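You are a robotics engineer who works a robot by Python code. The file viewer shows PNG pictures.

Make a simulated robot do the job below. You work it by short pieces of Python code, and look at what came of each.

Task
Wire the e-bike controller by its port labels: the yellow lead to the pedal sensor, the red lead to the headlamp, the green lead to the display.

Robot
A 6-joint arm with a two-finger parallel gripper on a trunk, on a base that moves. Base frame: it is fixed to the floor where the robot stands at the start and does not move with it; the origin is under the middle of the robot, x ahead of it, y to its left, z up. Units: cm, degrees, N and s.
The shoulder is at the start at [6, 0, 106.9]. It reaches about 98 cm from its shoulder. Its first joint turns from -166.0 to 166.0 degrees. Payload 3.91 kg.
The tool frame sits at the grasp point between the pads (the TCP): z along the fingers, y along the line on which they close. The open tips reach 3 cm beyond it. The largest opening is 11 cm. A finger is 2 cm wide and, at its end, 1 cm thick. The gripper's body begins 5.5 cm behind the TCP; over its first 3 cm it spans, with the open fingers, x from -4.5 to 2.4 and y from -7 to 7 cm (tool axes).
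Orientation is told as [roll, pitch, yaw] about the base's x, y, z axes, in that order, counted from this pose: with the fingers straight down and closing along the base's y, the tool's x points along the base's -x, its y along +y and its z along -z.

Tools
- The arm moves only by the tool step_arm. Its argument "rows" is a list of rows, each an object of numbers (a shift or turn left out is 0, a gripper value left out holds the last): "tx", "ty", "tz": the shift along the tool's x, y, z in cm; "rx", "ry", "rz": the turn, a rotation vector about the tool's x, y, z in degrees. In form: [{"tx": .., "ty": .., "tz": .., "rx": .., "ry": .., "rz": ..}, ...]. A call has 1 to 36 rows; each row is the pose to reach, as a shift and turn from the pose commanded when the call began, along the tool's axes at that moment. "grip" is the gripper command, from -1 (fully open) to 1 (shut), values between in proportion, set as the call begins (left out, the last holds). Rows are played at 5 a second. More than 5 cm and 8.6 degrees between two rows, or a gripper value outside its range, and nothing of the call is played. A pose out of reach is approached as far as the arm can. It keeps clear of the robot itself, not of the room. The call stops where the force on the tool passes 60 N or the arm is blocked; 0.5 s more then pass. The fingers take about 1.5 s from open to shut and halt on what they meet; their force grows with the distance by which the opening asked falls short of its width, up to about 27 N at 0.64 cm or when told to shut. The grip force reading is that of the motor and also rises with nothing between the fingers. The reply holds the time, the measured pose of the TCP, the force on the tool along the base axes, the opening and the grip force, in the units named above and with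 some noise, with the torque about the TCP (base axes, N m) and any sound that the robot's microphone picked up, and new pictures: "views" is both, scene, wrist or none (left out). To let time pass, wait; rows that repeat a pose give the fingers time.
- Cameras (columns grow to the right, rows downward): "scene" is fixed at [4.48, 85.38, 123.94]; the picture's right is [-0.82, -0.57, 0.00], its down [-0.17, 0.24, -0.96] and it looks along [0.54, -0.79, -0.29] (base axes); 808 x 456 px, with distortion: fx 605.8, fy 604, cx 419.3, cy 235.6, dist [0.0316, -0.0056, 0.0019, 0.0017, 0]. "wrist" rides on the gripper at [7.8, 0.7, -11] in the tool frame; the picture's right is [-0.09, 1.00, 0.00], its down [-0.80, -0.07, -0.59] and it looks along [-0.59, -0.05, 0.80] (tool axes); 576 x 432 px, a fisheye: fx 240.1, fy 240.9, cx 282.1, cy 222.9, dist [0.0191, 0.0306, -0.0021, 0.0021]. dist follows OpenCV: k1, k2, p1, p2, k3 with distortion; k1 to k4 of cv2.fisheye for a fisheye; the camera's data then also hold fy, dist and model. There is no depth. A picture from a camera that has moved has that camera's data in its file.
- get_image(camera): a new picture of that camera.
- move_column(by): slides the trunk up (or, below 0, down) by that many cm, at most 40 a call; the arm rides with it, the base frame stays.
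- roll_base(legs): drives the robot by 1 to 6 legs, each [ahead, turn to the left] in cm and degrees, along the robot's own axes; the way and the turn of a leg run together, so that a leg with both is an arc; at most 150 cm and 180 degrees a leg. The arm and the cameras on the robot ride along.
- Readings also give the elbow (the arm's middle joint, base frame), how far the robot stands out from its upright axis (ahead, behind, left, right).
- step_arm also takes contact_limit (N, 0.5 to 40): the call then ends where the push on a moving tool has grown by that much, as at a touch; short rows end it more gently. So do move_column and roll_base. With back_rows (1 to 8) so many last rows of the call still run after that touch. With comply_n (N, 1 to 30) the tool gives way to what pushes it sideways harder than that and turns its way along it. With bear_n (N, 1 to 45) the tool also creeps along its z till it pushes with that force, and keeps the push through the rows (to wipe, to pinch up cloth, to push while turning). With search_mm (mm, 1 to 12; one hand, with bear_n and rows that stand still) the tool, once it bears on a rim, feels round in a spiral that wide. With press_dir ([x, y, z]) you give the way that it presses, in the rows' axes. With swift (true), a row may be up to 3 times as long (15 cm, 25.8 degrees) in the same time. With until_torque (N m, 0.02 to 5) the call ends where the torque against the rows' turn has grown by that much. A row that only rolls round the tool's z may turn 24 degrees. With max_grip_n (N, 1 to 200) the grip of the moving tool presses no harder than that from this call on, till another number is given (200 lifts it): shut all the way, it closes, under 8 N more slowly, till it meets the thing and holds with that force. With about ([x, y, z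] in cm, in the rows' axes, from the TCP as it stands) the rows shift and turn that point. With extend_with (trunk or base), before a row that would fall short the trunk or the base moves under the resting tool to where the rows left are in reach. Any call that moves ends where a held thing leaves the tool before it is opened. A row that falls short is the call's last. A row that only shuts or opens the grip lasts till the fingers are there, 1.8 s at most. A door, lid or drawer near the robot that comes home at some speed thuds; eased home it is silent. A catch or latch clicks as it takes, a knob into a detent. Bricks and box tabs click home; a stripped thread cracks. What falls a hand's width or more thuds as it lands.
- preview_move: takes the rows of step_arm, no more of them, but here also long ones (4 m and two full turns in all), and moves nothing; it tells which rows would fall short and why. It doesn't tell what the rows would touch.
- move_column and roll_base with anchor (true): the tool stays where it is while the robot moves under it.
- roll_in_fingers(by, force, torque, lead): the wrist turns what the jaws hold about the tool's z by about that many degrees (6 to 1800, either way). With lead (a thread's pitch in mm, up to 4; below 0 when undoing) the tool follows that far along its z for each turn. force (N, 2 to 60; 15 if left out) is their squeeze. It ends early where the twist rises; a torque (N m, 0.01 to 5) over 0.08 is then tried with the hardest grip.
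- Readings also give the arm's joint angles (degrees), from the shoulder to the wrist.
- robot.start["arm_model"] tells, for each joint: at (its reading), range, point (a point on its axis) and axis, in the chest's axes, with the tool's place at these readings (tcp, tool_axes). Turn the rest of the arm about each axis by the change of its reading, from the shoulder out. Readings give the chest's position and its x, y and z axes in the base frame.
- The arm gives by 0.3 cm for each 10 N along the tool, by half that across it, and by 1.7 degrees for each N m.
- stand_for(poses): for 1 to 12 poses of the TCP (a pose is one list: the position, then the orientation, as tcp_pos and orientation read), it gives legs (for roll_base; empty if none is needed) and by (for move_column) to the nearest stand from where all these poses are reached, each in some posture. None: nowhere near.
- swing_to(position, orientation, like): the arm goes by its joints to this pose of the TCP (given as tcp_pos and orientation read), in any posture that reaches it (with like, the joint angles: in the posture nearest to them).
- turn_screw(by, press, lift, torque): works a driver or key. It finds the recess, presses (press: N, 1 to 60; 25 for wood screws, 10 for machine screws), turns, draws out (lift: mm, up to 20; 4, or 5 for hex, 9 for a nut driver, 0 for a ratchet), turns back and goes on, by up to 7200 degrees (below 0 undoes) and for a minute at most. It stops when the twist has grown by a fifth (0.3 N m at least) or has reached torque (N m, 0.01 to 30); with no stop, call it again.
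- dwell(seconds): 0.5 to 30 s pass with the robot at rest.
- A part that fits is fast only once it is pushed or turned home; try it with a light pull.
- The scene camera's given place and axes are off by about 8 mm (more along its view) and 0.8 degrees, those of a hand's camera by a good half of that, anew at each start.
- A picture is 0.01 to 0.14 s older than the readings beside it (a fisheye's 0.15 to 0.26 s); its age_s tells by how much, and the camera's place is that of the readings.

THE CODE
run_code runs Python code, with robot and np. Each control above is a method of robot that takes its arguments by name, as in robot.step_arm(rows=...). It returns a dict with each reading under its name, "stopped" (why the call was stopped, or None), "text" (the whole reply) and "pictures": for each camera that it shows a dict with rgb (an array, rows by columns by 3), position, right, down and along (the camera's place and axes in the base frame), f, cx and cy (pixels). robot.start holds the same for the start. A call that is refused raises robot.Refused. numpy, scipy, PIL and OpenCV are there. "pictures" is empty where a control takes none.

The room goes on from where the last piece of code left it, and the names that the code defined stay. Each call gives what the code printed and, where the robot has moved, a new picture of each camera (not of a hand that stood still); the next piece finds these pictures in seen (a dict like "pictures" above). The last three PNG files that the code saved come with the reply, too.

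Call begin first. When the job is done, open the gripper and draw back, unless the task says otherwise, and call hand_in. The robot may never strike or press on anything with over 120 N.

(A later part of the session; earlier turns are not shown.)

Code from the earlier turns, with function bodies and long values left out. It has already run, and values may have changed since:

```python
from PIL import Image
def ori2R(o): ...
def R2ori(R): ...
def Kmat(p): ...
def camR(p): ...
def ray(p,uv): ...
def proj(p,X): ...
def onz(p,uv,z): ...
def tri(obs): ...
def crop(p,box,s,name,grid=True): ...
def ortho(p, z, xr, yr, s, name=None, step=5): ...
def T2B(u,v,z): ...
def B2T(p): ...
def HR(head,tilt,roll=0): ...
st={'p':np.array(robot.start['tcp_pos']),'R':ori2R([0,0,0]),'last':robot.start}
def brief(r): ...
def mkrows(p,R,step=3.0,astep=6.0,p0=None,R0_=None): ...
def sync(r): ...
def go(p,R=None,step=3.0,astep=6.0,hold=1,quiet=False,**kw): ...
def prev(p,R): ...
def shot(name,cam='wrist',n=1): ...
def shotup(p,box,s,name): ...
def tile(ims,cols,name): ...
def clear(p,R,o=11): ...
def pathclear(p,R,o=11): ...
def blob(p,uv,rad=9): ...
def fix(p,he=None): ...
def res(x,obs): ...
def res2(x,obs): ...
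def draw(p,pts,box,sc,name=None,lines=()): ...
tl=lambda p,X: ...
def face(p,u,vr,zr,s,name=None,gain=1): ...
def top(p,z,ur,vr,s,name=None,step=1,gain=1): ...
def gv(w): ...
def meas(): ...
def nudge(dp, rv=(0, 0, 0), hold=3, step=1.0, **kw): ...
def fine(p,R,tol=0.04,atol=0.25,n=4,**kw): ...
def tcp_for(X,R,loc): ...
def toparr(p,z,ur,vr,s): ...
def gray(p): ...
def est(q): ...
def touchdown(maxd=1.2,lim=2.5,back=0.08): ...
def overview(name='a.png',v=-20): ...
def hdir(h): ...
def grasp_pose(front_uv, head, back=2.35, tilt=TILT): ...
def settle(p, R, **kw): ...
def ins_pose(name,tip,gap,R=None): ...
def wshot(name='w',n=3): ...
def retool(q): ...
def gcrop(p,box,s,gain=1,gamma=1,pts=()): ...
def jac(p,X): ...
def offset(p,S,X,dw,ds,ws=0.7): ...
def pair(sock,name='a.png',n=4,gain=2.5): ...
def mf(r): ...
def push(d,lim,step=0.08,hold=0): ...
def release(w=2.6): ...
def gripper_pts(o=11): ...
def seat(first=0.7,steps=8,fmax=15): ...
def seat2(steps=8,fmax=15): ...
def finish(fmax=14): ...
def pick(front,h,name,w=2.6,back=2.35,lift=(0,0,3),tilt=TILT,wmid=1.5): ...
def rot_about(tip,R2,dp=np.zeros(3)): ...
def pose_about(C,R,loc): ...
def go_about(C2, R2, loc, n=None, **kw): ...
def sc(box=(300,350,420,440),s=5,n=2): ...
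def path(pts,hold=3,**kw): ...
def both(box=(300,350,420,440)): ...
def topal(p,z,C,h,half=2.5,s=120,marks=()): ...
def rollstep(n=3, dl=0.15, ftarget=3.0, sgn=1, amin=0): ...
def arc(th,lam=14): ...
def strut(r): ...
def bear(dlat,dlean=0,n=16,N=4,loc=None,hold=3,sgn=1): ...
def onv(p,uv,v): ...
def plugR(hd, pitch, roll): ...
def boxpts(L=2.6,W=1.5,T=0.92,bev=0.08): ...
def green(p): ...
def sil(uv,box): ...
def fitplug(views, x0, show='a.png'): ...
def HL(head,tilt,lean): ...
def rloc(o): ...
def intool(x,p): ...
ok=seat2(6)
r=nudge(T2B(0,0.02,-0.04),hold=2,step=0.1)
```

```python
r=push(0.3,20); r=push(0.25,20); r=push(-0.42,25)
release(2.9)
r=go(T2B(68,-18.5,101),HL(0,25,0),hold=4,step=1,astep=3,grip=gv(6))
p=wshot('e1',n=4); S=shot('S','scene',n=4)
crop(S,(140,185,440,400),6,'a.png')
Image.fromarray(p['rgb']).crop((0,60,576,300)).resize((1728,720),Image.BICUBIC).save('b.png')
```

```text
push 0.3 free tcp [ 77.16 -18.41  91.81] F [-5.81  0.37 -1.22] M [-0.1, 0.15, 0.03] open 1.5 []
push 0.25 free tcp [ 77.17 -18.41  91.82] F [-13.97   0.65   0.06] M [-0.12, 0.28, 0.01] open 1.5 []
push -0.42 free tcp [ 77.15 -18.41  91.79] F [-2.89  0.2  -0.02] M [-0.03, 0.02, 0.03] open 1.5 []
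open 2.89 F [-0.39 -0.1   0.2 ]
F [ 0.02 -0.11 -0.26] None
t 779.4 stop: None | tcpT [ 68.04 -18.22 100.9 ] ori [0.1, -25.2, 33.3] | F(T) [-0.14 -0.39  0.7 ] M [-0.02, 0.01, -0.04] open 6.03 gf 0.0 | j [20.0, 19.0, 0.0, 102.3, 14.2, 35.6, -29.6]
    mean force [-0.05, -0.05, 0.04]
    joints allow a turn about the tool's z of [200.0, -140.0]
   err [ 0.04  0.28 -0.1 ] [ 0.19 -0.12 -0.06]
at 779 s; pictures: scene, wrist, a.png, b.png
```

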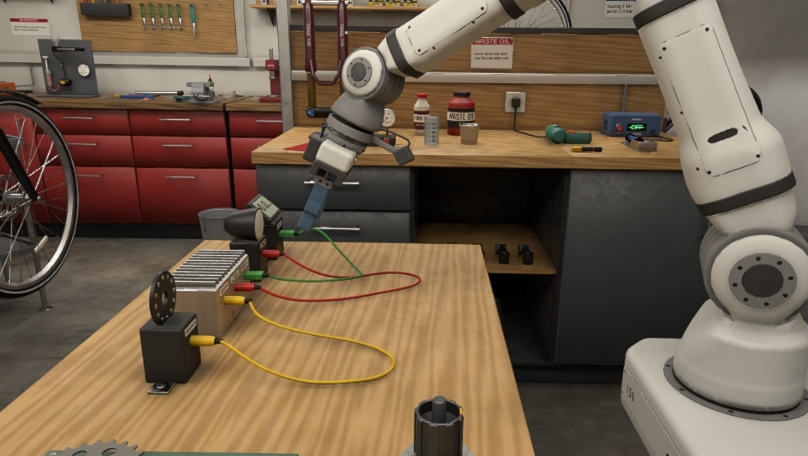

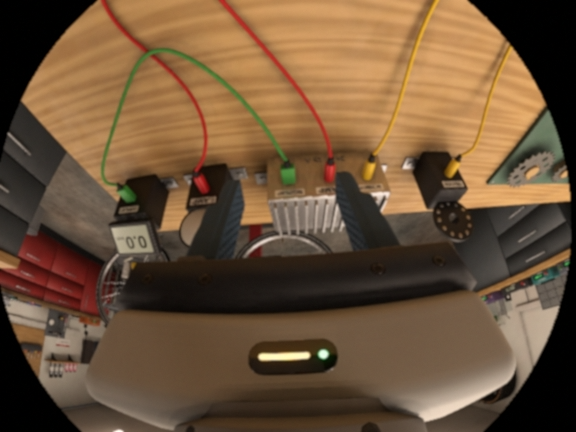

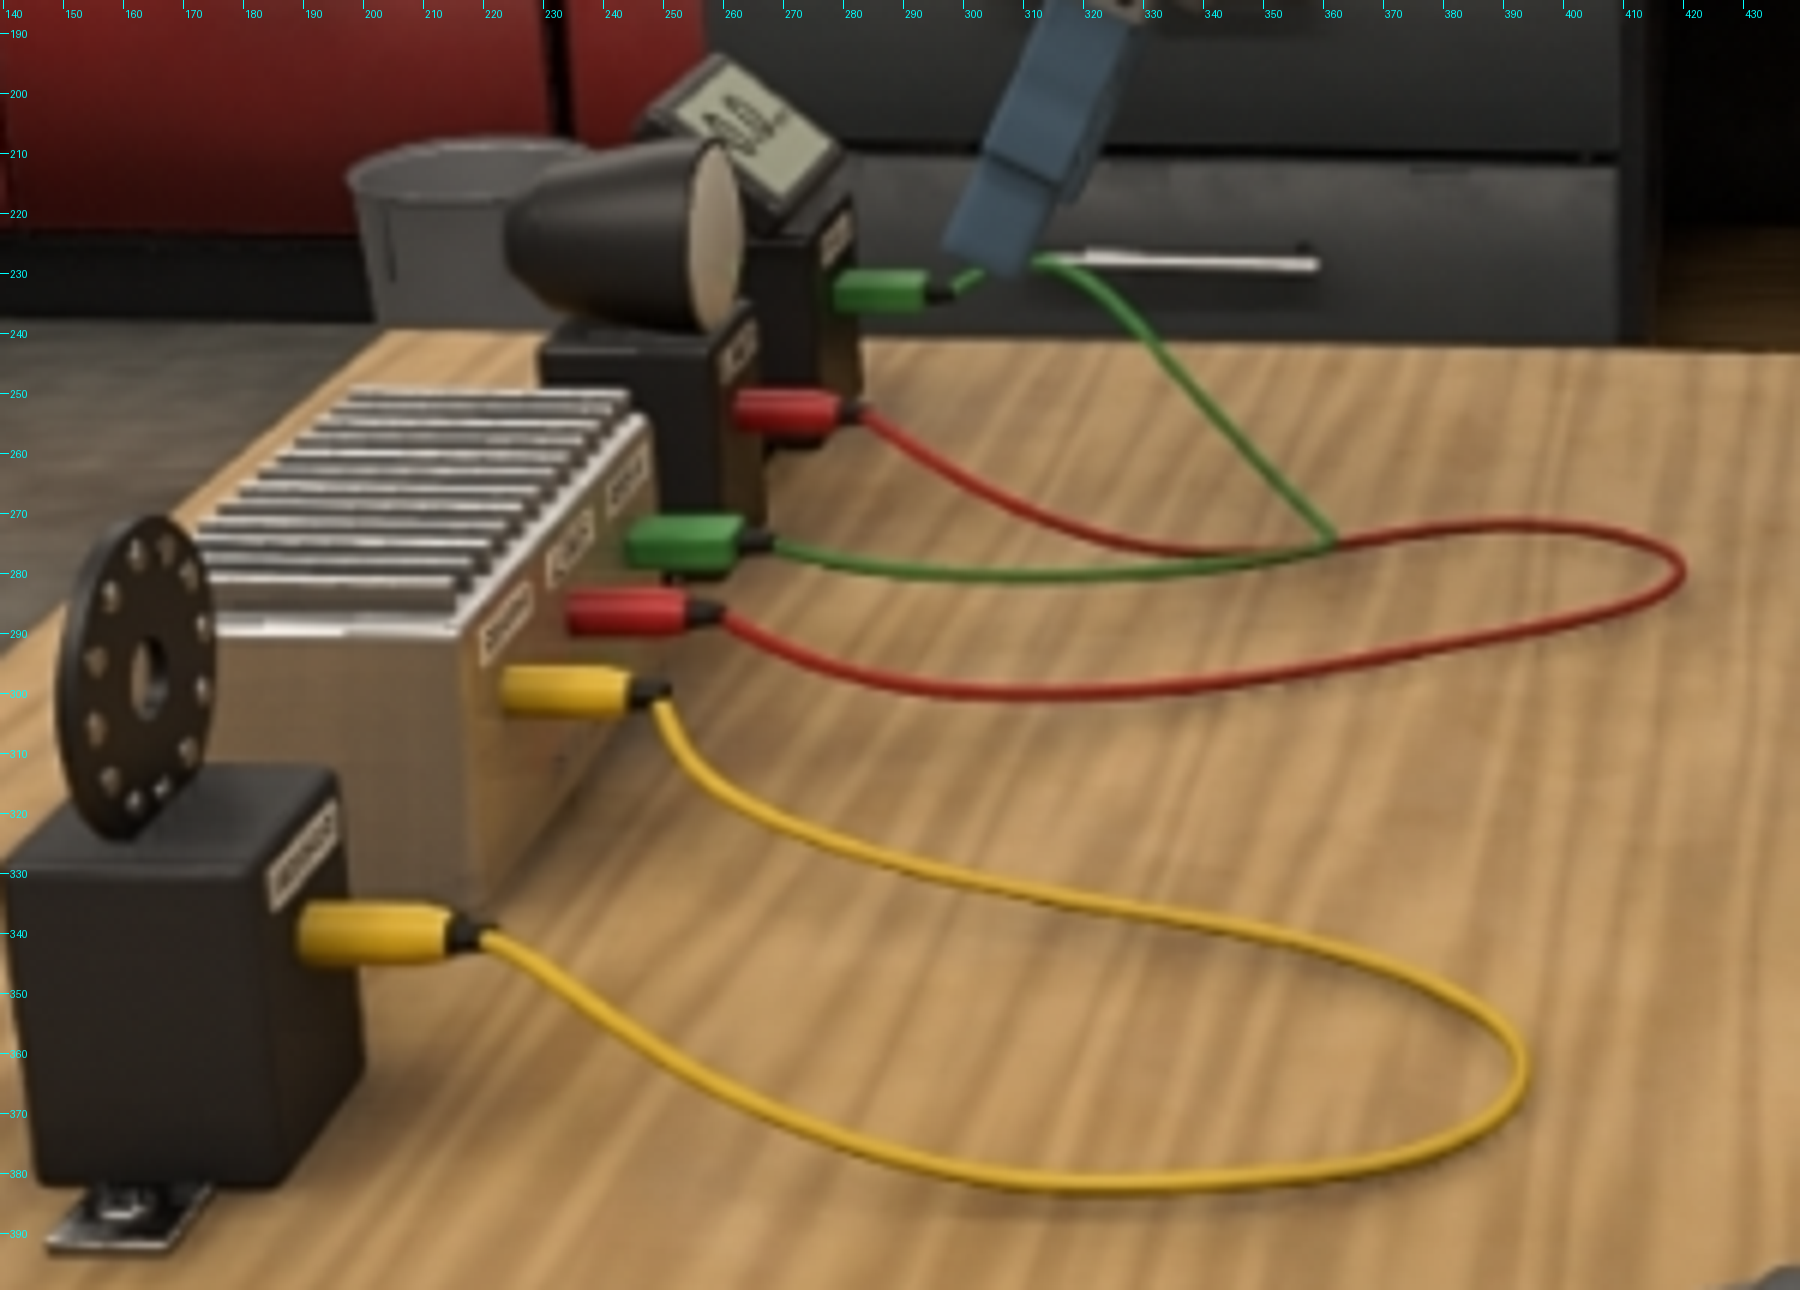

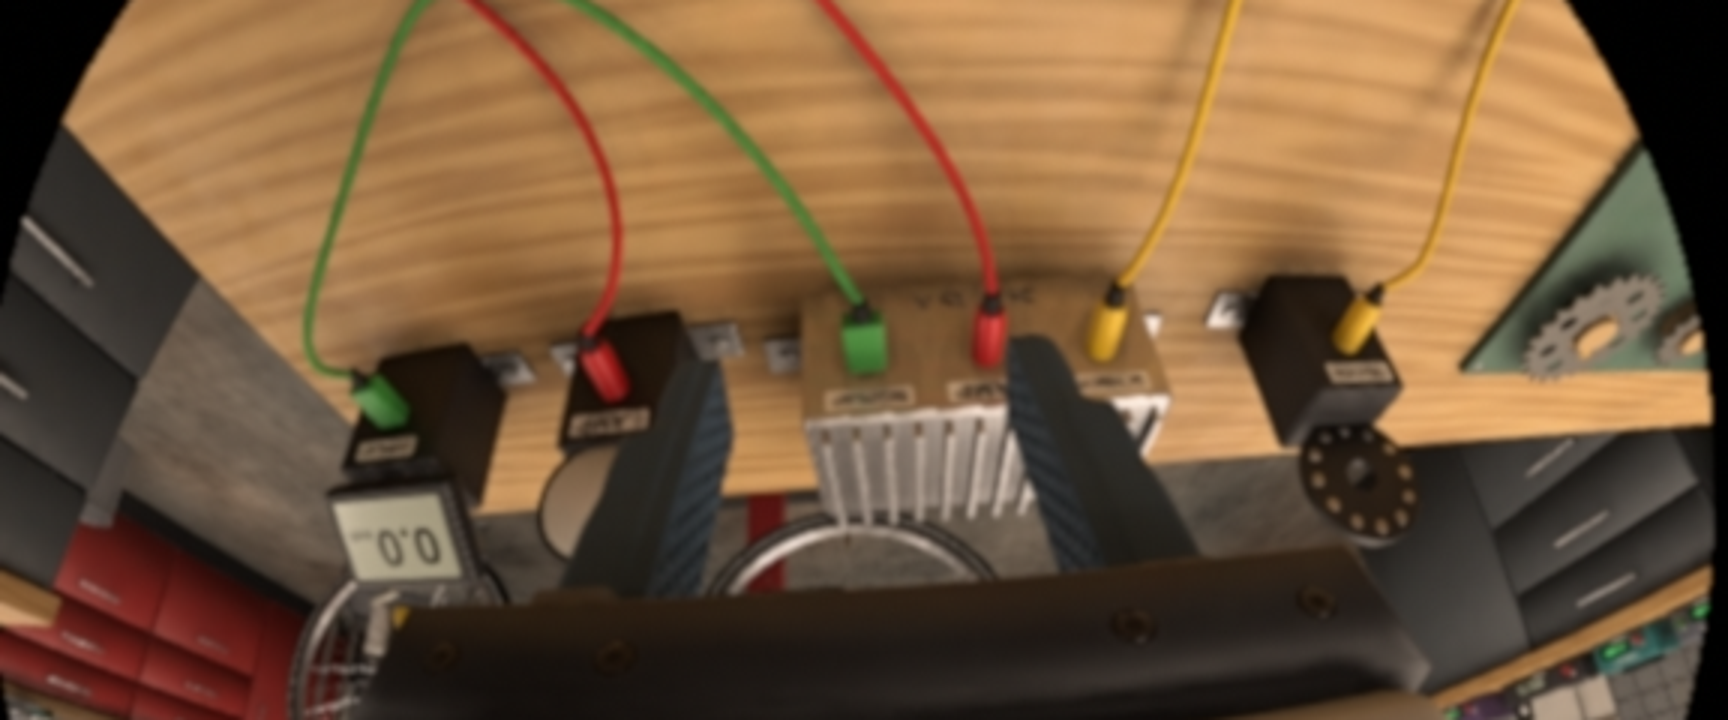

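```python
S0=S
r=go(T2B(55,-12,114),HL(0,10,0),hold=3,step=2,astep=3,grip=-1)
S1=shot('S','scene',n=4)
r=robot.dwell(seconds=8); print(r['text'])
S2=shot('S','scene',n=4)
b=(180,215,310,355)
tile([crop(q,b,5,None) for q in (S0,S1,S2)],3,'a.png')
S_=robot.start['pictures']['scene']; Image.fromarray(np.r_[S_['rgb'],S2['rgb']]).save('b.png')
```

```text
t 782.1 stop: None | tcpT [ 54.81 -11.94 113.95] ori [0.2, -10.0, 33.0] | F(T) [-0.47 -0.17 -0.8 ] M [-0.02, -0.01, 0.0] open 10.99 gf 0.0 | j [15.5, 0.0, 0.0, 103.2, 3.0, 67.2, -16.0]
    mean force [-0.28, -0.03, 0.06]
    joints allow a turn about the tool's z of [180.0, -150.0]
   err [-0.19  0.06 -0.05] [ 0.16  0.11 -0.37]
t: 790.1
tcp_pos: [52.35, 20.2, 113.94]
orientation: [0.2, -10.0, 33.0]
wrist_force: [0.3, -0.8, -0.3]
mean force: [-0.1, -0.05, 0.03]
moment: [0.01, 0.03, 0.04]
opening: 10.99
gripper_force: 0.0
joint angles: [15.5, 0.0, 0.0, 103.2, 3.0, 67.2, -16.0]
elbow: [14.3, 6.63, 138.71]
trunk travel left (down, up): [-41.4, 19.6]
robot x, y, heading: [5.82, 2.58, 33.8]
stands out: [52.2, 26.0, 26.3, 26.3]
chest position: [5.84, 2.18, 98.9]
chest axes: [[0.8332, 0.553, -0.0001], [-0.553, 0.8332, 0.0], [0.0, 0.0, 1.0]]
at 790 s; pictures: scene, wrist, a.png, b.png
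```

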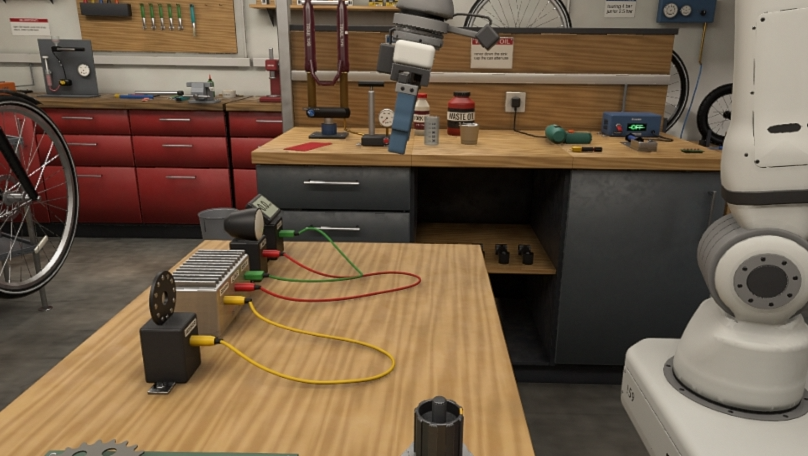

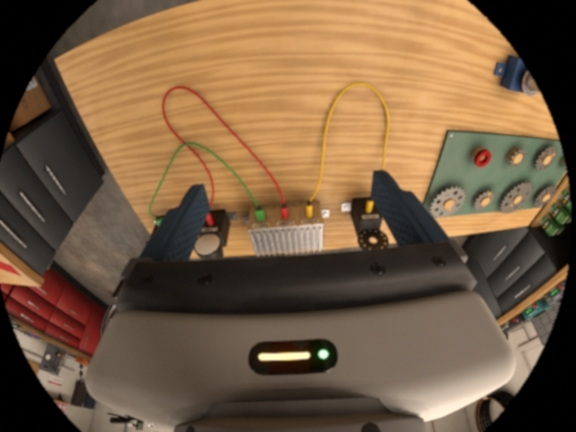

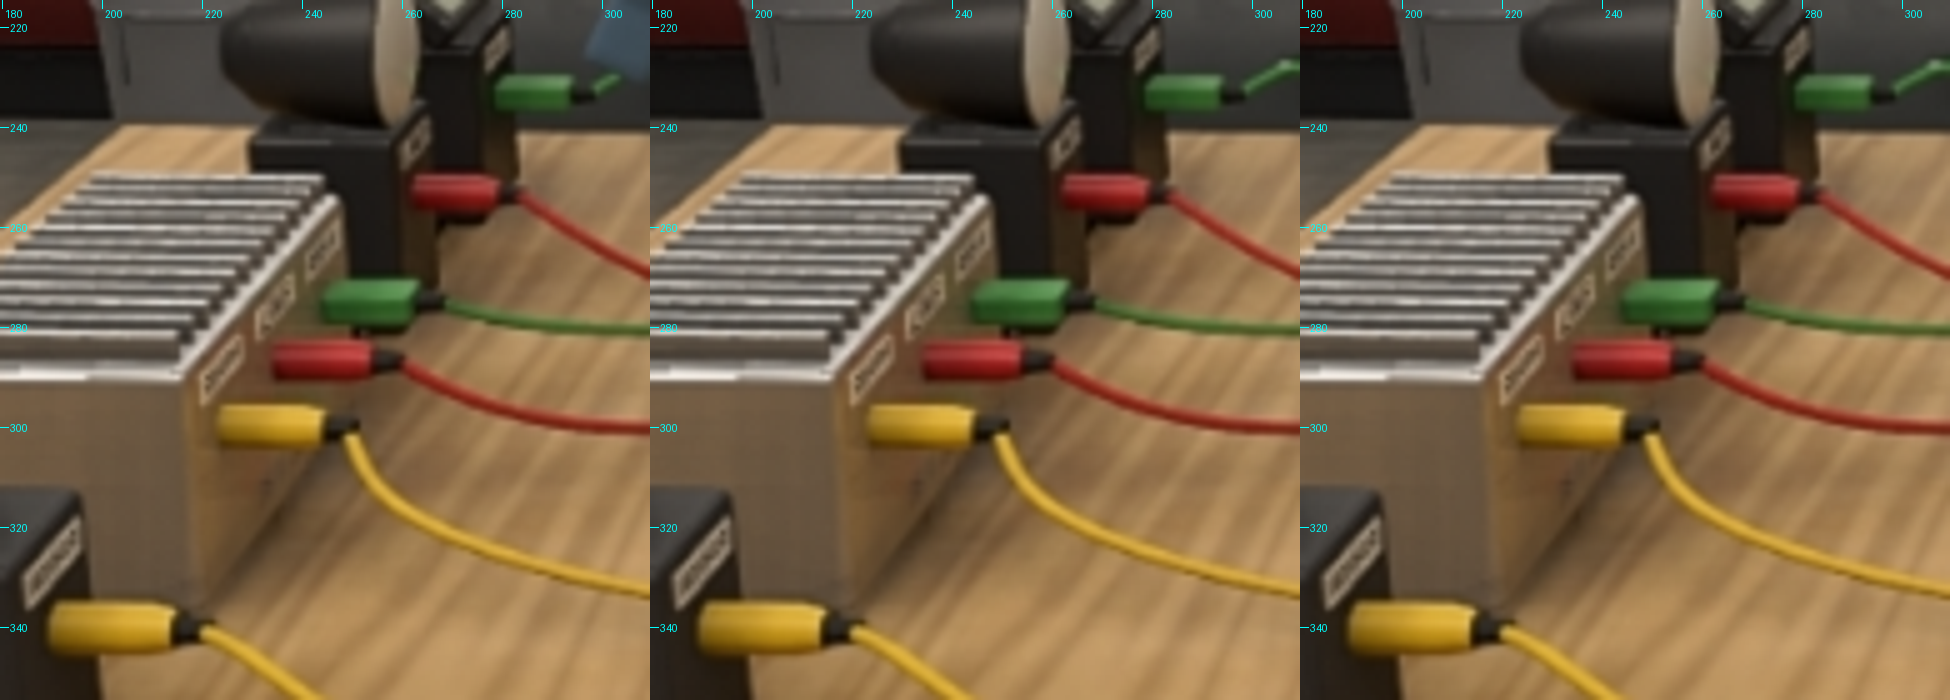

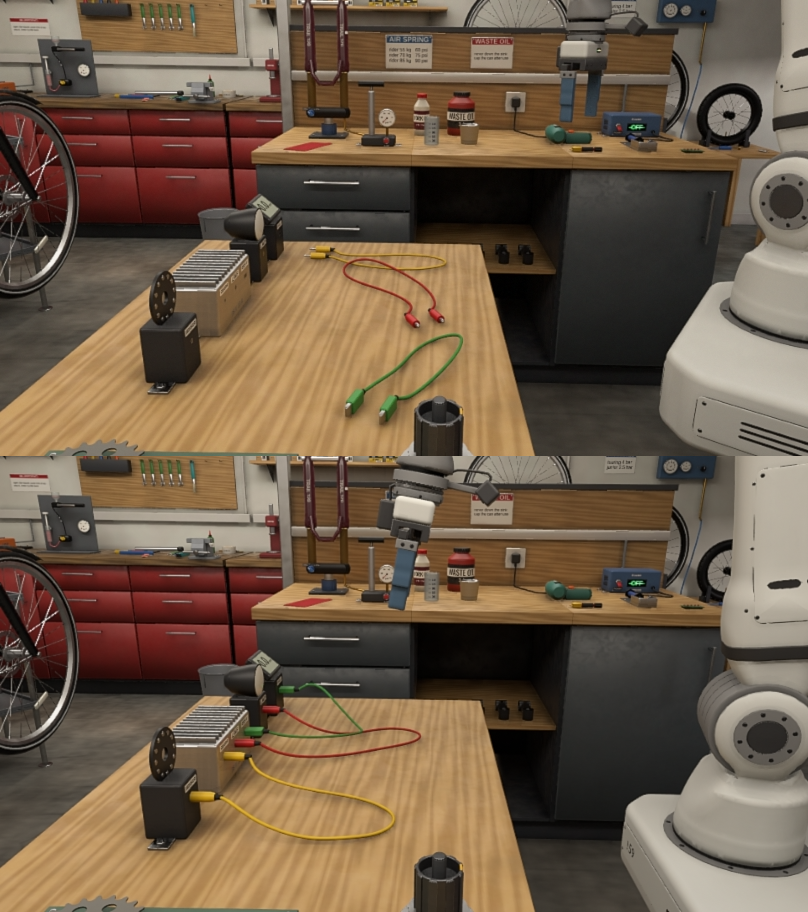

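Request:
hand_in()

```text
Handed in.
```

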